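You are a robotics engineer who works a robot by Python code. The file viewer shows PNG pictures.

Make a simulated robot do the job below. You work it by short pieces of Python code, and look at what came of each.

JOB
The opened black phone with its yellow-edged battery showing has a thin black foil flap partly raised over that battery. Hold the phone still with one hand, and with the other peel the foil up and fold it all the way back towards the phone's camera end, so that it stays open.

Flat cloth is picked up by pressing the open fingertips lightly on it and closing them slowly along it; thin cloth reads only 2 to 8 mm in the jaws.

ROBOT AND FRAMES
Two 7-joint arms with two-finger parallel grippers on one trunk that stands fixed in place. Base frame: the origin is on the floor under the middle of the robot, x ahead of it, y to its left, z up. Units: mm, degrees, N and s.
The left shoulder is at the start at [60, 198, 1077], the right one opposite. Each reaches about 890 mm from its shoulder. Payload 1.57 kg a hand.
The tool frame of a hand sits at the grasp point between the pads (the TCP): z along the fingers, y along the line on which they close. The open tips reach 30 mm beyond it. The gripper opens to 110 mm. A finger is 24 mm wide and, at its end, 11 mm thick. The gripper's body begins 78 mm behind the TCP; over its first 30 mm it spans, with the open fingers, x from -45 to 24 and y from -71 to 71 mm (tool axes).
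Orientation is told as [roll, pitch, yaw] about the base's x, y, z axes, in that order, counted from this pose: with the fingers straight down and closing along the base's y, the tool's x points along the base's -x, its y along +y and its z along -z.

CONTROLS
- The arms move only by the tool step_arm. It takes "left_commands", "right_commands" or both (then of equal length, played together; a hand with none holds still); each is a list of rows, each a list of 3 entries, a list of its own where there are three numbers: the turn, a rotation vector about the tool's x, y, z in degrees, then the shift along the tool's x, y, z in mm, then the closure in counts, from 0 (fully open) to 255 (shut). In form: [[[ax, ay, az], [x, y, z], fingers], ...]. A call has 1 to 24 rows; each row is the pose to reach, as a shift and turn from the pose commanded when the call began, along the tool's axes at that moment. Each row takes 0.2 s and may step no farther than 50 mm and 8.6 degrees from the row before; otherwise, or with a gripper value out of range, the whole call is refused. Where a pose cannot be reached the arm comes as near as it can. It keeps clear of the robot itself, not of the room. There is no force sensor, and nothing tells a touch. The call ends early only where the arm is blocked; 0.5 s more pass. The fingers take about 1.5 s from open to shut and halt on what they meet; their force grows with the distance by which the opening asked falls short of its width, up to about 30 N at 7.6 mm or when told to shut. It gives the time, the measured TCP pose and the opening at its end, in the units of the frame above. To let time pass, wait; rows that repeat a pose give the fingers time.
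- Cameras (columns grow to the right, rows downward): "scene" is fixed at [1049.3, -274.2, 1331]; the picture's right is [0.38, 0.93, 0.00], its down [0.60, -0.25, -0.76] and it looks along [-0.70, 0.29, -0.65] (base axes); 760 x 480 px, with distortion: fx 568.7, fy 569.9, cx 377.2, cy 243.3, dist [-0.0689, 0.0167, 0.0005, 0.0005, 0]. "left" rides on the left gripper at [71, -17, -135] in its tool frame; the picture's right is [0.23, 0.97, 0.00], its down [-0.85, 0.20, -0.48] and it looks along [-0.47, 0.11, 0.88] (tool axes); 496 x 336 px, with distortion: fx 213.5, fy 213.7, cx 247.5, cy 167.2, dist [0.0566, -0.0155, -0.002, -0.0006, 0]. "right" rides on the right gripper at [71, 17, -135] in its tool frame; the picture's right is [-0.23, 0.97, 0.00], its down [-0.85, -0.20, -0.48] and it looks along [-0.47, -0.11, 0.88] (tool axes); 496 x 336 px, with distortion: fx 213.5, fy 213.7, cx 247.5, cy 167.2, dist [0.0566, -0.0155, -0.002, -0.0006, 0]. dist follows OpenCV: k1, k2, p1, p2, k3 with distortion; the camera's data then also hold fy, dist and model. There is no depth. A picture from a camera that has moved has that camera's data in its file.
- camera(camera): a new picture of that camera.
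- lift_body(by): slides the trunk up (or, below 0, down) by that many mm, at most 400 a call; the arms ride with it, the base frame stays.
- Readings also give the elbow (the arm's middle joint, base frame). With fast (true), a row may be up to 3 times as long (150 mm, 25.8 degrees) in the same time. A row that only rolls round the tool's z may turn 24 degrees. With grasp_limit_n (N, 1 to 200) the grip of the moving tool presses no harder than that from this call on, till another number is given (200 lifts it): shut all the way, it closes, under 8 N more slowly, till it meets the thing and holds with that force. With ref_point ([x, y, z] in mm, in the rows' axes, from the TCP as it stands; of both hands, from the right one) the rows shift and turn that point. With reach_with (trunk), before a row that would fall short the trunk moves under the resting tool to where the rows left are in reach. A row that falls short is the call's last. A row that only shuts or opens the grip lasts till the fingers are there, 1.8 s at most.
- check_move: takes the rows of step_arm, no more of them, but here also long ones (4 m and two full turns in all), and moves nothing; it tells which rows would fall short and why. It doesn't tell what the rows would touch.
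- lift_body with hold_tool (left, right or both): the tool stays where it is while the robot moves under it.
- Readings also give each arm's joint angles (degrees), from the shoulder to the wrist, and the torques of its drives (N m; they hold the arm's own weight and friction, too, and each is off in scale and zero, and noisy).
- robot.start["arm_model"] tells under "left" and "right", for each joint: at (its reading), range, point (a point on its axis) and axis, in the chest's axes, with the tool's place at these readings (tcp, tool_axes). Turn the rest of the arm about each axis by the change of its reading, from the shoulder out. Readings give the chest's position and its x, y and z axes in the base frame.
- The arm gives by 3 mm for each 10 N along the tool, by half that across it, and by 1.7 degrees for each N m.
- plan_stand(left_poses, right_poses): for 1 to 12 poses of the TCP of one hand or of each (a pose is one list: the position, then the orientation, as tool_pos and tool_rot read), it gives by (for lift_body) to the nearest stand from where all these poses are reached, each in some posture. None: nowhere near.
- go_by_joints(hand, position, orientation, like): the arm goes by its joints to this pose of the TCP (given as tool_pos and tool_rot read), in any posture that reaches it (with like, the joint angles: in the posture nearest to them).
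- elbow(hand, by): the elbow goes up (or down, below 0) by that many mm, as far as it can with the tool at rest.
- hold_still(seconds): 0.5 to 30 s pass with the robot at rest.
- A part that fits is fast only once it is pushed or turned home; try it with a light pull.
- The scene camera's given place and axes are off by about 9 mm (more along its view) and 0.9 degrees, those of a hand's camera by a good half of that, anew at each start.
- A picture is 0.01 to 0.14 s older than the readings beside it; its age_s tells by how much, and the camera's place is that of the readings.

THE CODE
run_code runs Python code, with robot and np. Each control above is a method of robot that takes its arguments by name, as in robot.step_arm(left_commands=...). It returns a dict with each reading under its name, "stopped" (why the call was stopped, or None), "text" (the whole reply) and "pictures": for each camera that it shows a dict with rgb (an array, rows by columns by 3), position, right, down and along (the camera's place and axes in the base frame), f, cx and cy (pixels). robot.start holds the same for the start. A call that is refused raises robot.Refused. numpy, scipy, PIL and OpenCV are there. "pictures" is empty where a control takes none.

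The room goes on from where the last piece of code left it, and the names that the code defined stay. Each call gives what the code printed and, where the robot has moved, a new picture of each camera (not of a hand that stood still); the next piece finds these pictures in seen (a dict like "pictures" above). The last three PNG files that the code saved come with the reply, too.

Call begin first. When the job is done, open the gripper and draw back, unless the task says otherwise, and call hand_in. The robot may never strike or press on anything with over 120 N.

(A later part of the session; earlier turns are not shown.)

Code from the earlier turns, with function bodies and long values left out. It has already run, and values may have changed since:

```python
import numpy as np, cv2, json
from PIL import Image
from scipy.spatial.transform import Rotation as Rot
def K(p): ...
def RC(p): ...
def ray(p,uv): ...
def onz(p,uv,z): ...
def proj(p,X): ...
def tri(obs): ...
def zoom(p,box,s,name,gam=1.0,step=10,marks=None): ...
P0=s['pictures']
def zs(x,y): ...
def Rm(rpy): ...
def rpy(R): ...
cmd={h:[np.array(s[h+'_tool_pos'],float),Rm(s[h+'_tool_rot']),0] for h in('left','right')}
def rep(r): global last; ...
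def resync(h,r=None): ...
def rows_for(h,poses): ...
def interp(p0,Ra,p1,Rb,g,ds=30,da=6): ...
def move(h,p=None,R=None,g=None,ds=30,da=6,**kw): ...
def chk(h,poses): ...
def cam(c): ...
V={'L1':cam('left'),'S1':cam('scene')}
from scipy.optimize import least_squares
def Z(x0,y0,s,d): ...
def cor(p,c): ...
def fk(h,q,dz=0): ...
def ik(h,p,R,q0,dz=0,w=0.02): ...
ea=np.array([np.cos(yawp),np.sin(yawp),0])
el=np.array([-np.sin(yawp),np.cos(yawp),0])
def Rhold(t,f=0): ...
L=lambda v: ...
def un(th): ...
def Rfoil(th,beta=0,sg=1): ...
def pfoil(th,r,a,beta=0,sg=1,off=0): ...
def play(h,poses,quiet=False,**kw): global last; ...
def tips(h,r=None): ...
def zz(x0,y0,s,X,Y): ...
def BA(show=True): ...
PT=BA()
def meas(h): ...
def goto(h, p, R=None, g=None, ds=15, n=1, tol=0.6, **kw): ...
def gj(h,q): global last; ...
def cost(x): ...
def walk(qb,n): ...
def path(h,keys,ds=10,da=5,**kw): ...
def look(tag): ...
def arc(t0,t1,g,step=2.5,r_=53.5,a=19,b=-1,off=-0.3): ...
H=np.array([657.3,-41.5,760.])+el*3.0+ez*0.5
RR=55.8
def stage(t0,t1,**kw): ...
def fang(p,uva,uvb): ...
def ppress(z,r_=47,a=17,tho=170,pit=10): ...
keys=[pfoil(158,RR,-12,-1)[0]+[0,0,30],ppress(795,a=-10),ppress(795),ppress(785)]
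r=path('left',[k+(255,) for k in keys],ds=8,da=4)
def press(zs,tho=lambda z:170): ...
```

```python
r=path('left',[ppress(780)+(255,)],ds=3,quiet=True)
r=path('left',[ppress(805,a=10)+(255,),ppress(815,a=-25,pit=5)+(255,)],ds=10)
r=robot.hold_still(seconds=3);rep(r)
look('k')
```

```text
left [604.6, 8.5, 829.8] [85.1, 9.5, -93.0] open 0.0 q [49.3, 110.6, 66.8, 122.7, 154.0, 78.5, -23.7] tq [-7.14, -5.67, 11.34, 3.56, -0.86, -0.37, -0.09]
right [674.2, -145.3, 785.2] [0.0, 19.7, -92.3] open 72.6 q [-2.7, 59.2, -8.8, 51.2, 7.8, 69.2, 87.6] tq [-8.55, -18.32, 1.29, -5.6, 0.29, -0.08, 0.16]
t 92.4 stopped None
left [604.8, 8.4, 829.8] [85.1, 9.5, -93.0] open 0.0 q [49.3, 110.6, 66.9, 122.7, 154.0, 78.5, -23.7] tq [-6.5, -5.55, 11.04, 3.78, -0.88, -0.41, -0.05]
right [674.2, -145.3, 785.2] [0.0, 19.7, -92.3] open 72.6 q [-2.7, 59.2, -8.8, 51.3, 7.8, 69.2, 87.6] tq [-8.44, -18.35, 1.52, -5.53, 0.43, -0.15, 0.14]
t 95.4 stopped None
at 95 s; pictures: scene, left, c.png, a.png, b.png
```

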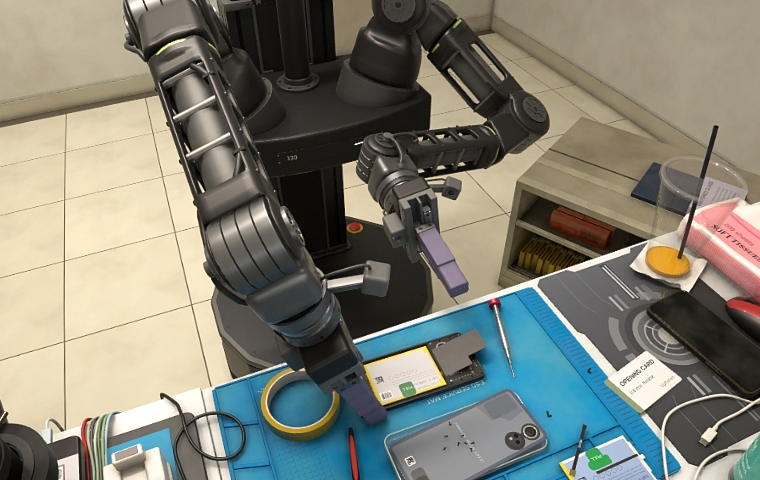

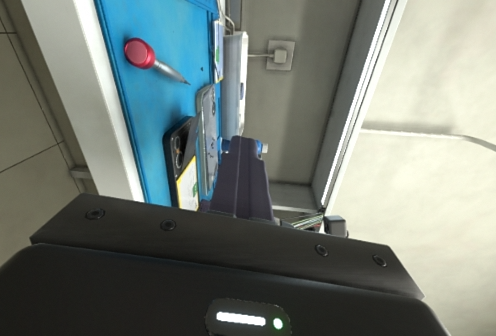

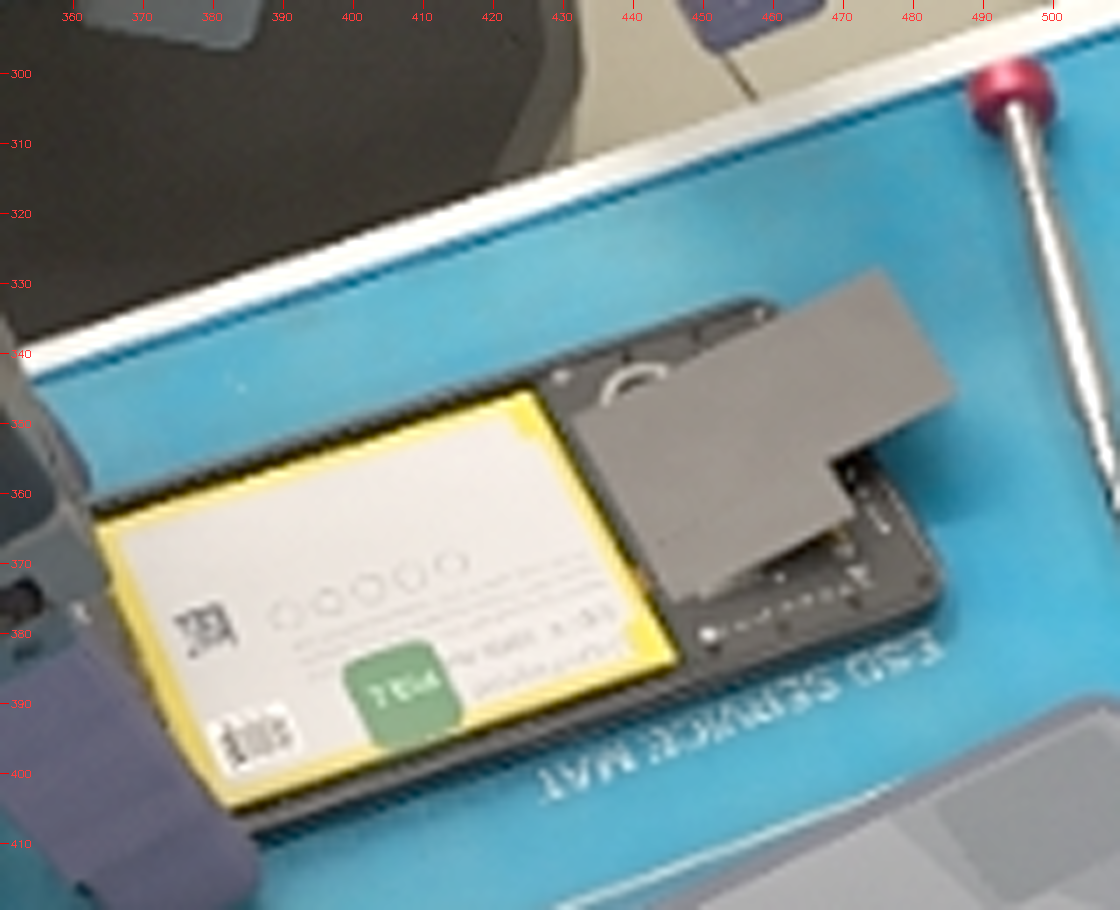

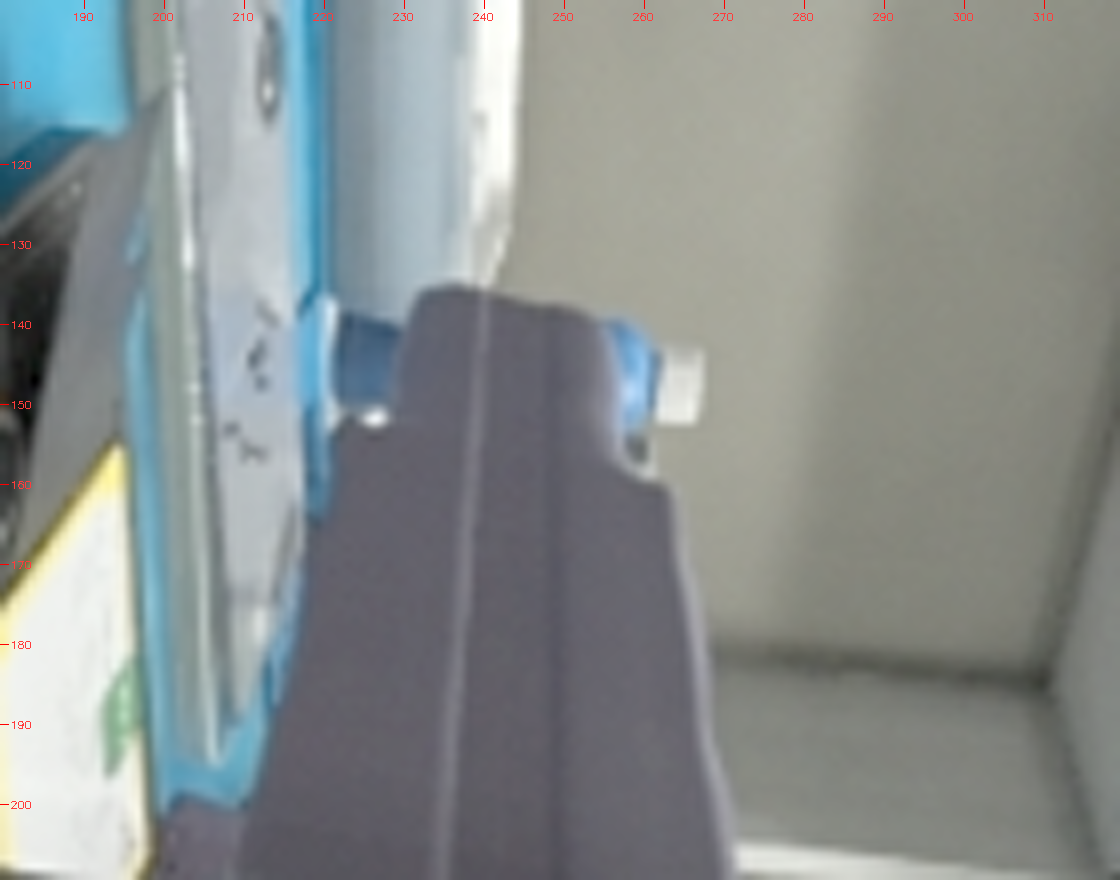

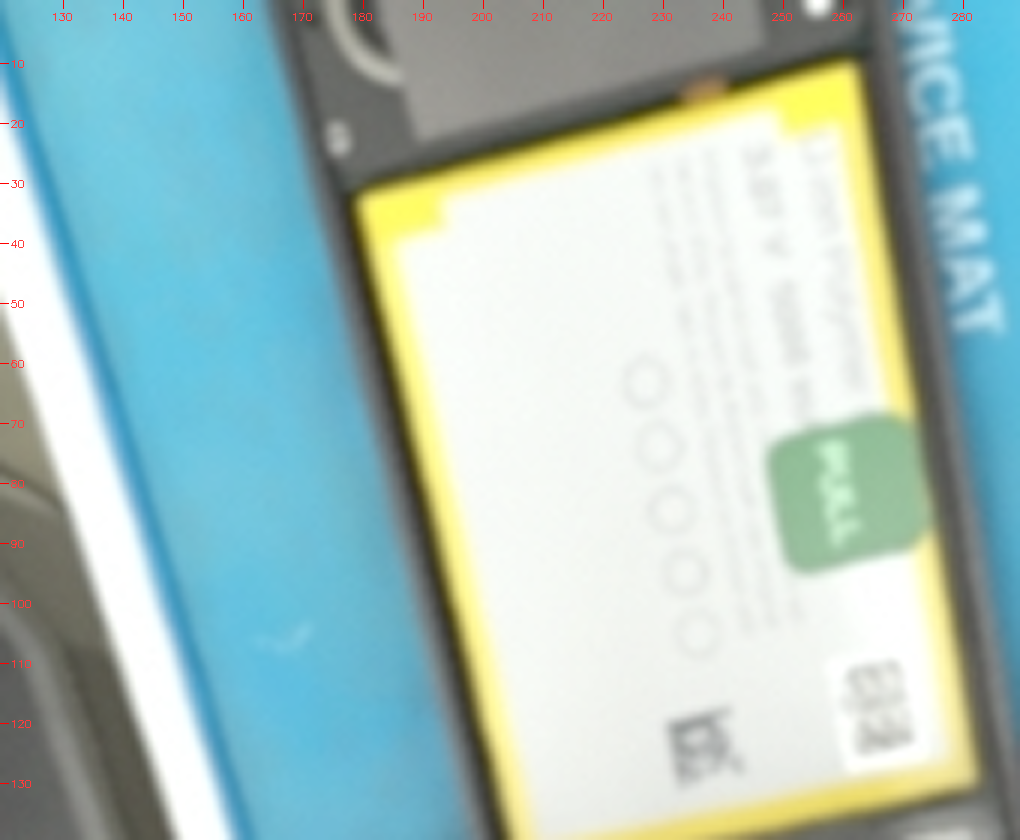

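```python
print(fang(L('Sk'),zz(350,290,7,877,268),zz(350,290,7,959,392)))
r=move('right',g=56,quiet=True);print(r['right_opening'])
r=move('right',cmd['right'][0]+[0,0,40],ds=10,quiet=True)
r=move('right',cmd['right'][0]+[-60,-70,90],g=0,ds=20,quiet=True)
ps=interp(cmd['left'][0],cmd['left'][1],np.array([590,90,890.]),Rot.from_euler('z',-12,degrees=True).as_matrix()@cmd['left'][1],255,ds=15)
c=chk('left',ps)
if 'every row' in c['text']:
    play('left',ps,quiet=True)
    move('left',g=0,grasp_limit_n=200,quiet=True)
r=robot.hold_still(seconds=5);rep(r)
V['Sz']=cam('scene')
zoom(V['Sz'],(350,290,510,420),7,'c.png',0.7,marks=proj(L('Sz'),[PT[k] for k in('b1','b2','b3','b4','sf','sn','sc')]))
Image.fromarray(np.vstack([P0['scene']['rgb'][250:],V['Sz']['rgb'][250:]])).resize((1520,920),Image.LANCZOS).save('a.png')
```

```text
(array([162.1,   1.3]), array([ 0. ,  0. , -0. , -0.1]))
85.9
left hand would fall short: row 5, 6, 7 (row 5: joint 5 at its end (1 is at the shoulder); short by 7.0 mm and 1.0 degrees; another posture of the arm reaches the last pose; with reach_with the robot looks for a place from which the rows are in reach)
left [604.8, 8.2, 829.8] [85.1, 9.5, -93.0] open 0.0 q [49.3, 110.6, 66.9, 122.6, 154.1, 78.5, -23.7] tq [-6.55, -5.62, 10.98, 3.85, -0.89, -0.4, -0.07]
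right [614.5, -215.5, 915.5] [0.0, 19.7, -92.3] open 109.8 q [-2.5, 37.5, -10.6, 64.3, 6.4, 77.8, 85.0] tq [-6.91, -15.38, 1.54, -5.41, 0.33, -0.15, 0.09]
t 104.6 stopped None
at 105 s; pictures: scene, right, c.png, a.png
```

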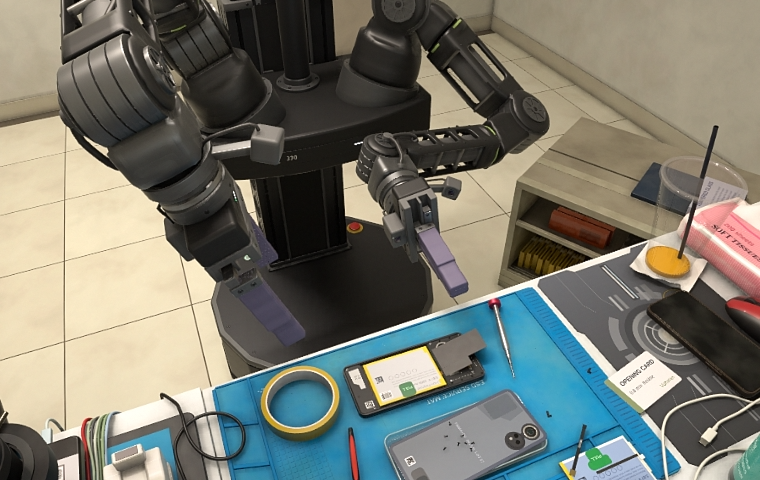

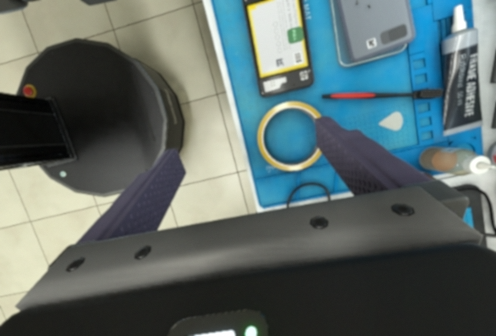

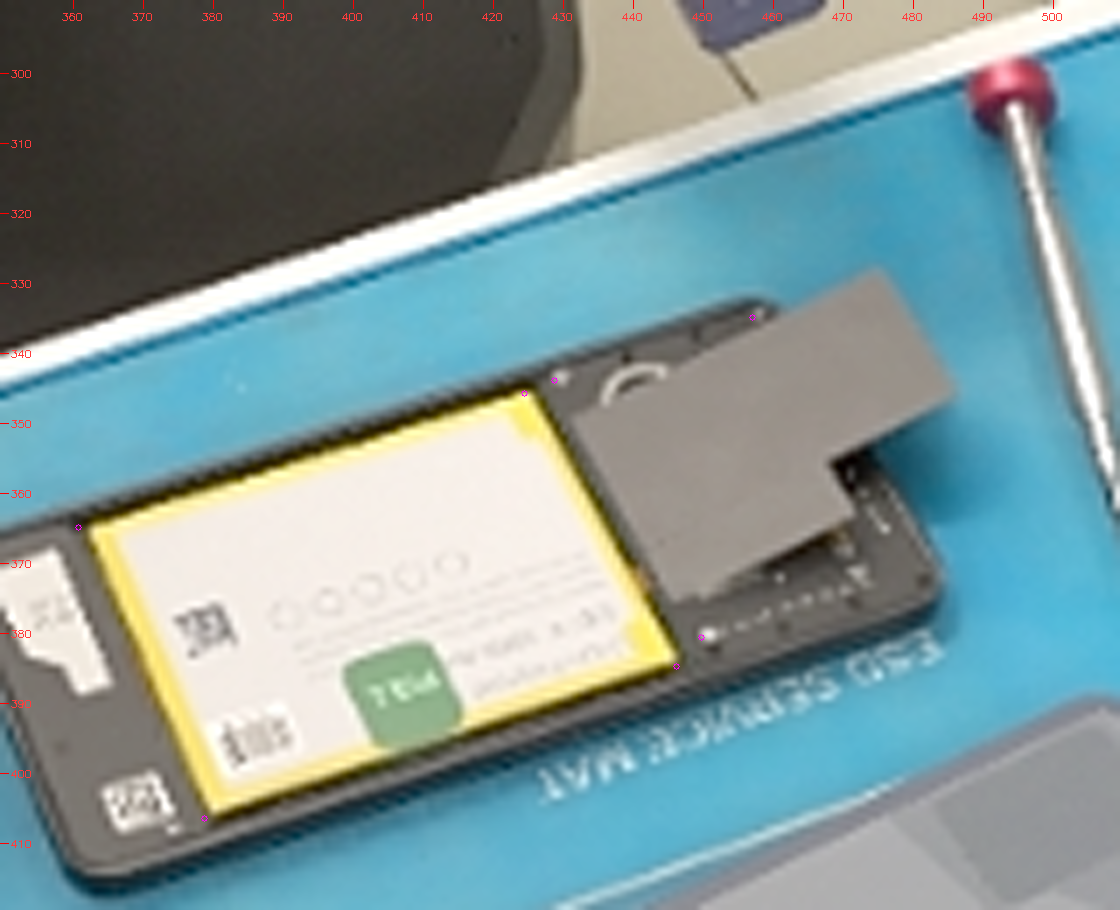

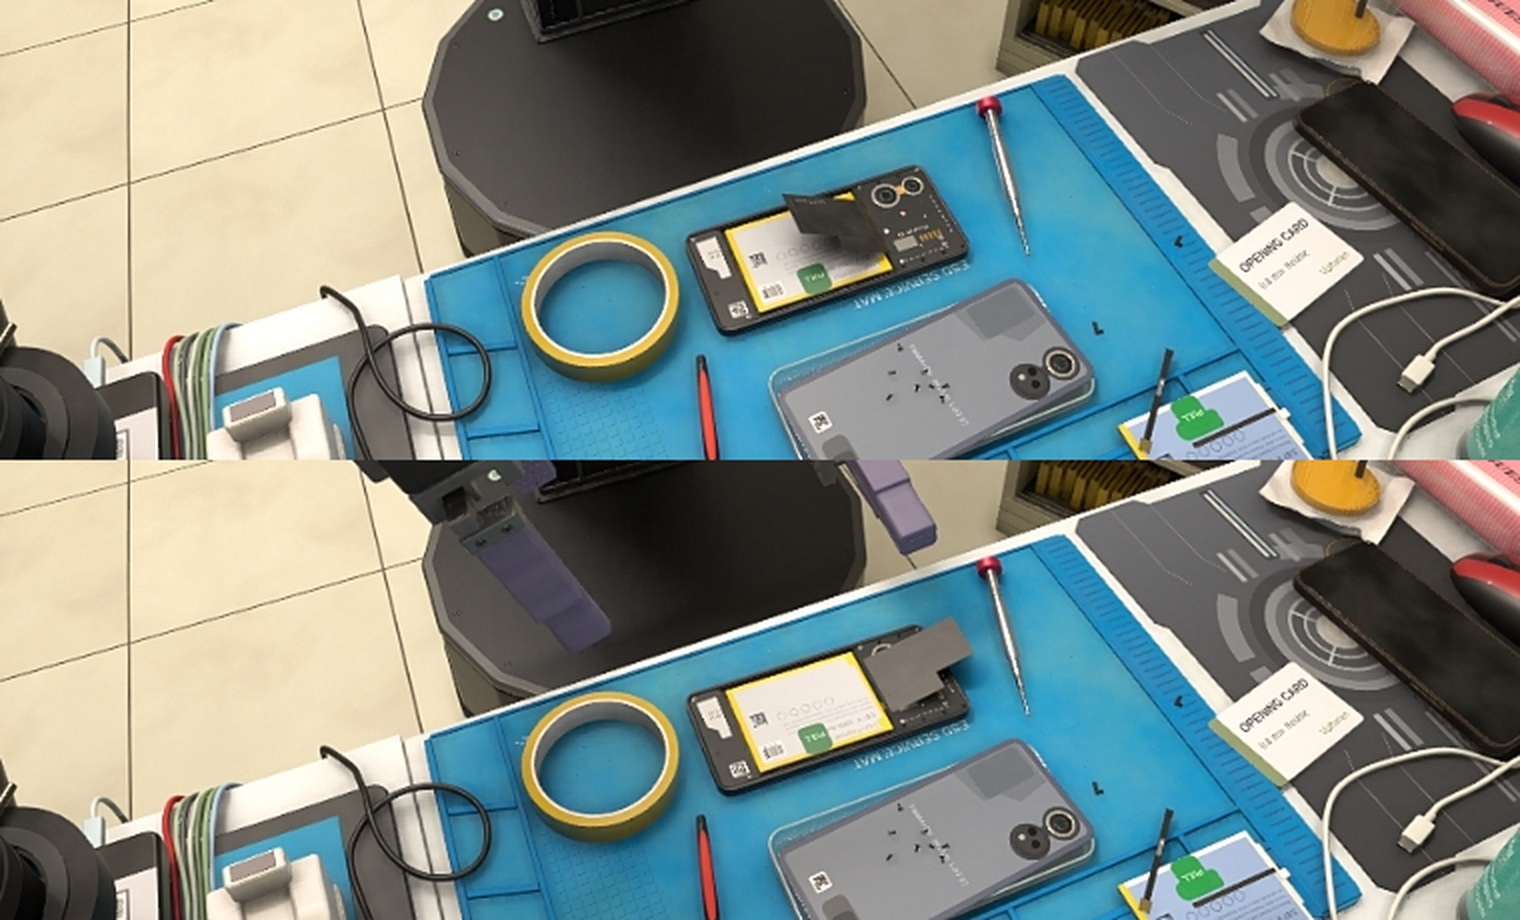

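```python
for P,th_,yw in(([585,70,880],130,-8),([590,60,870],130,0),([600,40,870],120,-10)):
    ps=interp(cmd['left'][0],cmd['left'][1],np.array(P,float),Rot.from_euler('z',yw,degrees=True).as_matrix()@Rot.from_rotvec(el*np.radians(-4)).as_matrix()@Rfoil(th_),255,ds=15,da=5)
    c=chk('left',ps)
    if 'every row' in c['text']:
        play('left',ps,quiet=True)
        move('left',g=0,grasp_limit_n=200,quiet=True);break
r=robot.hold_still(seconds=5);rep(r)
V['Sz']=cam('scene')
zoom(V['Sz'],(350,290,510,420),7,'c.png',0.7)
```

```text
every row is in reach
left [583.8, 70.4, 881.4] [96.5, 49.6, -95.2] open 109.6 q [62.3, 91.9, 64.0, 134.4, 151.4, 65.9, -50.7] tq [-5.8, -6.11, 11.76, 2.8, -0.85, -0.15, -0.06]
right [615.1, -215.1, 914.2] [0.0, 19.7, -92.3] open 109.8 q [-2.5, 37.5, -10.6, 64.2, 6.4, 78.0, 85.0] tq [-7.16, -15.47, 1.54, -5.32, 0.4, -0.2, 0.07]
t 113.7 stopped None
at 114 s; pictures: scene, left, c.png
```

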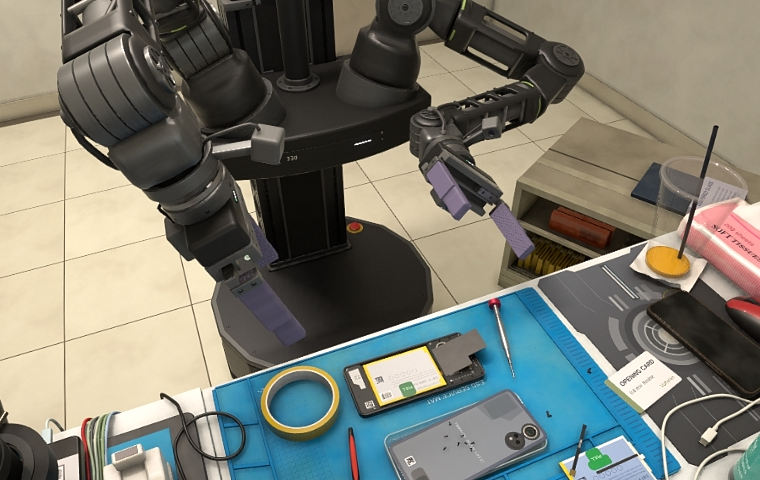

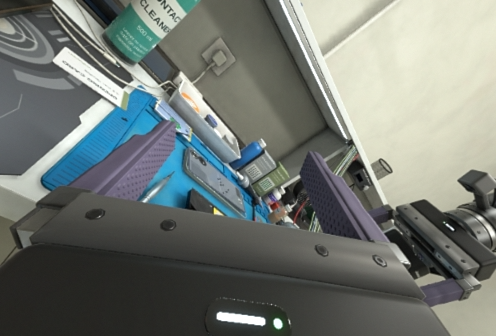

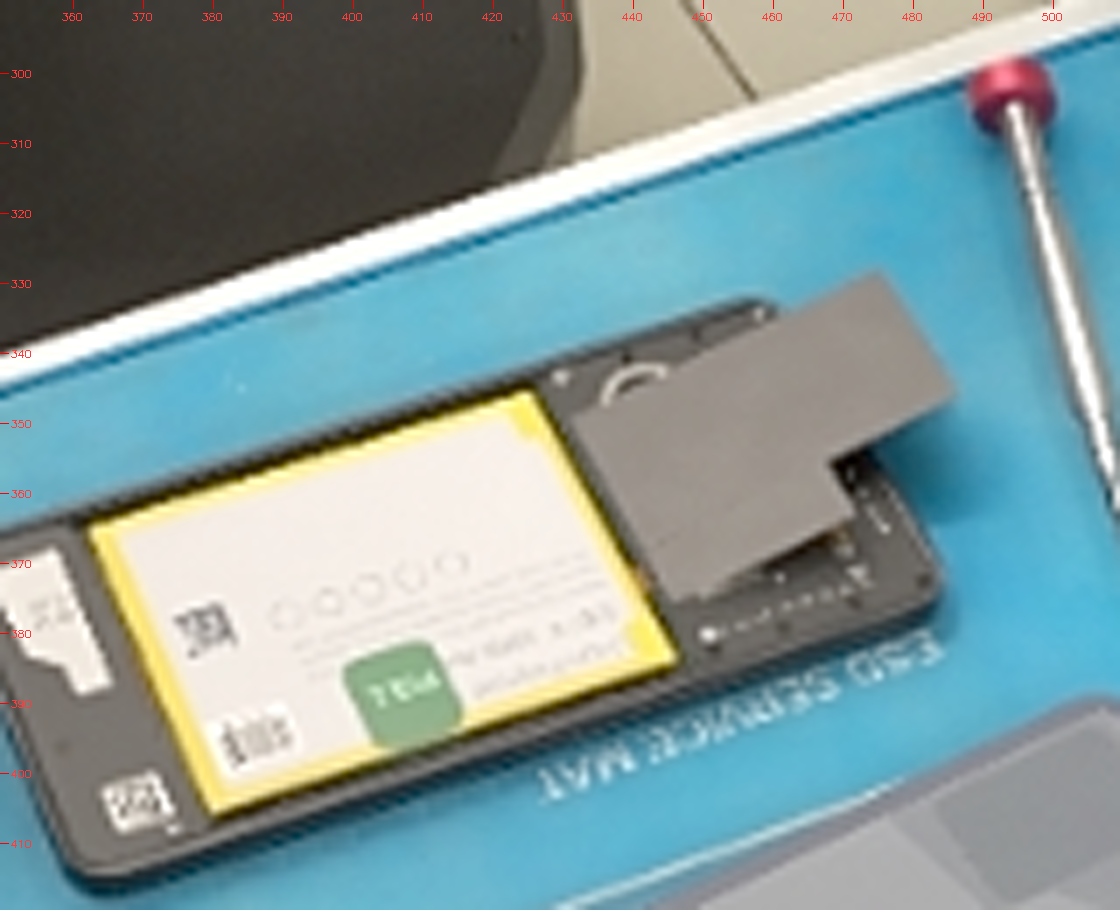

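Request:
hand_in()

```text
Handed in.
```

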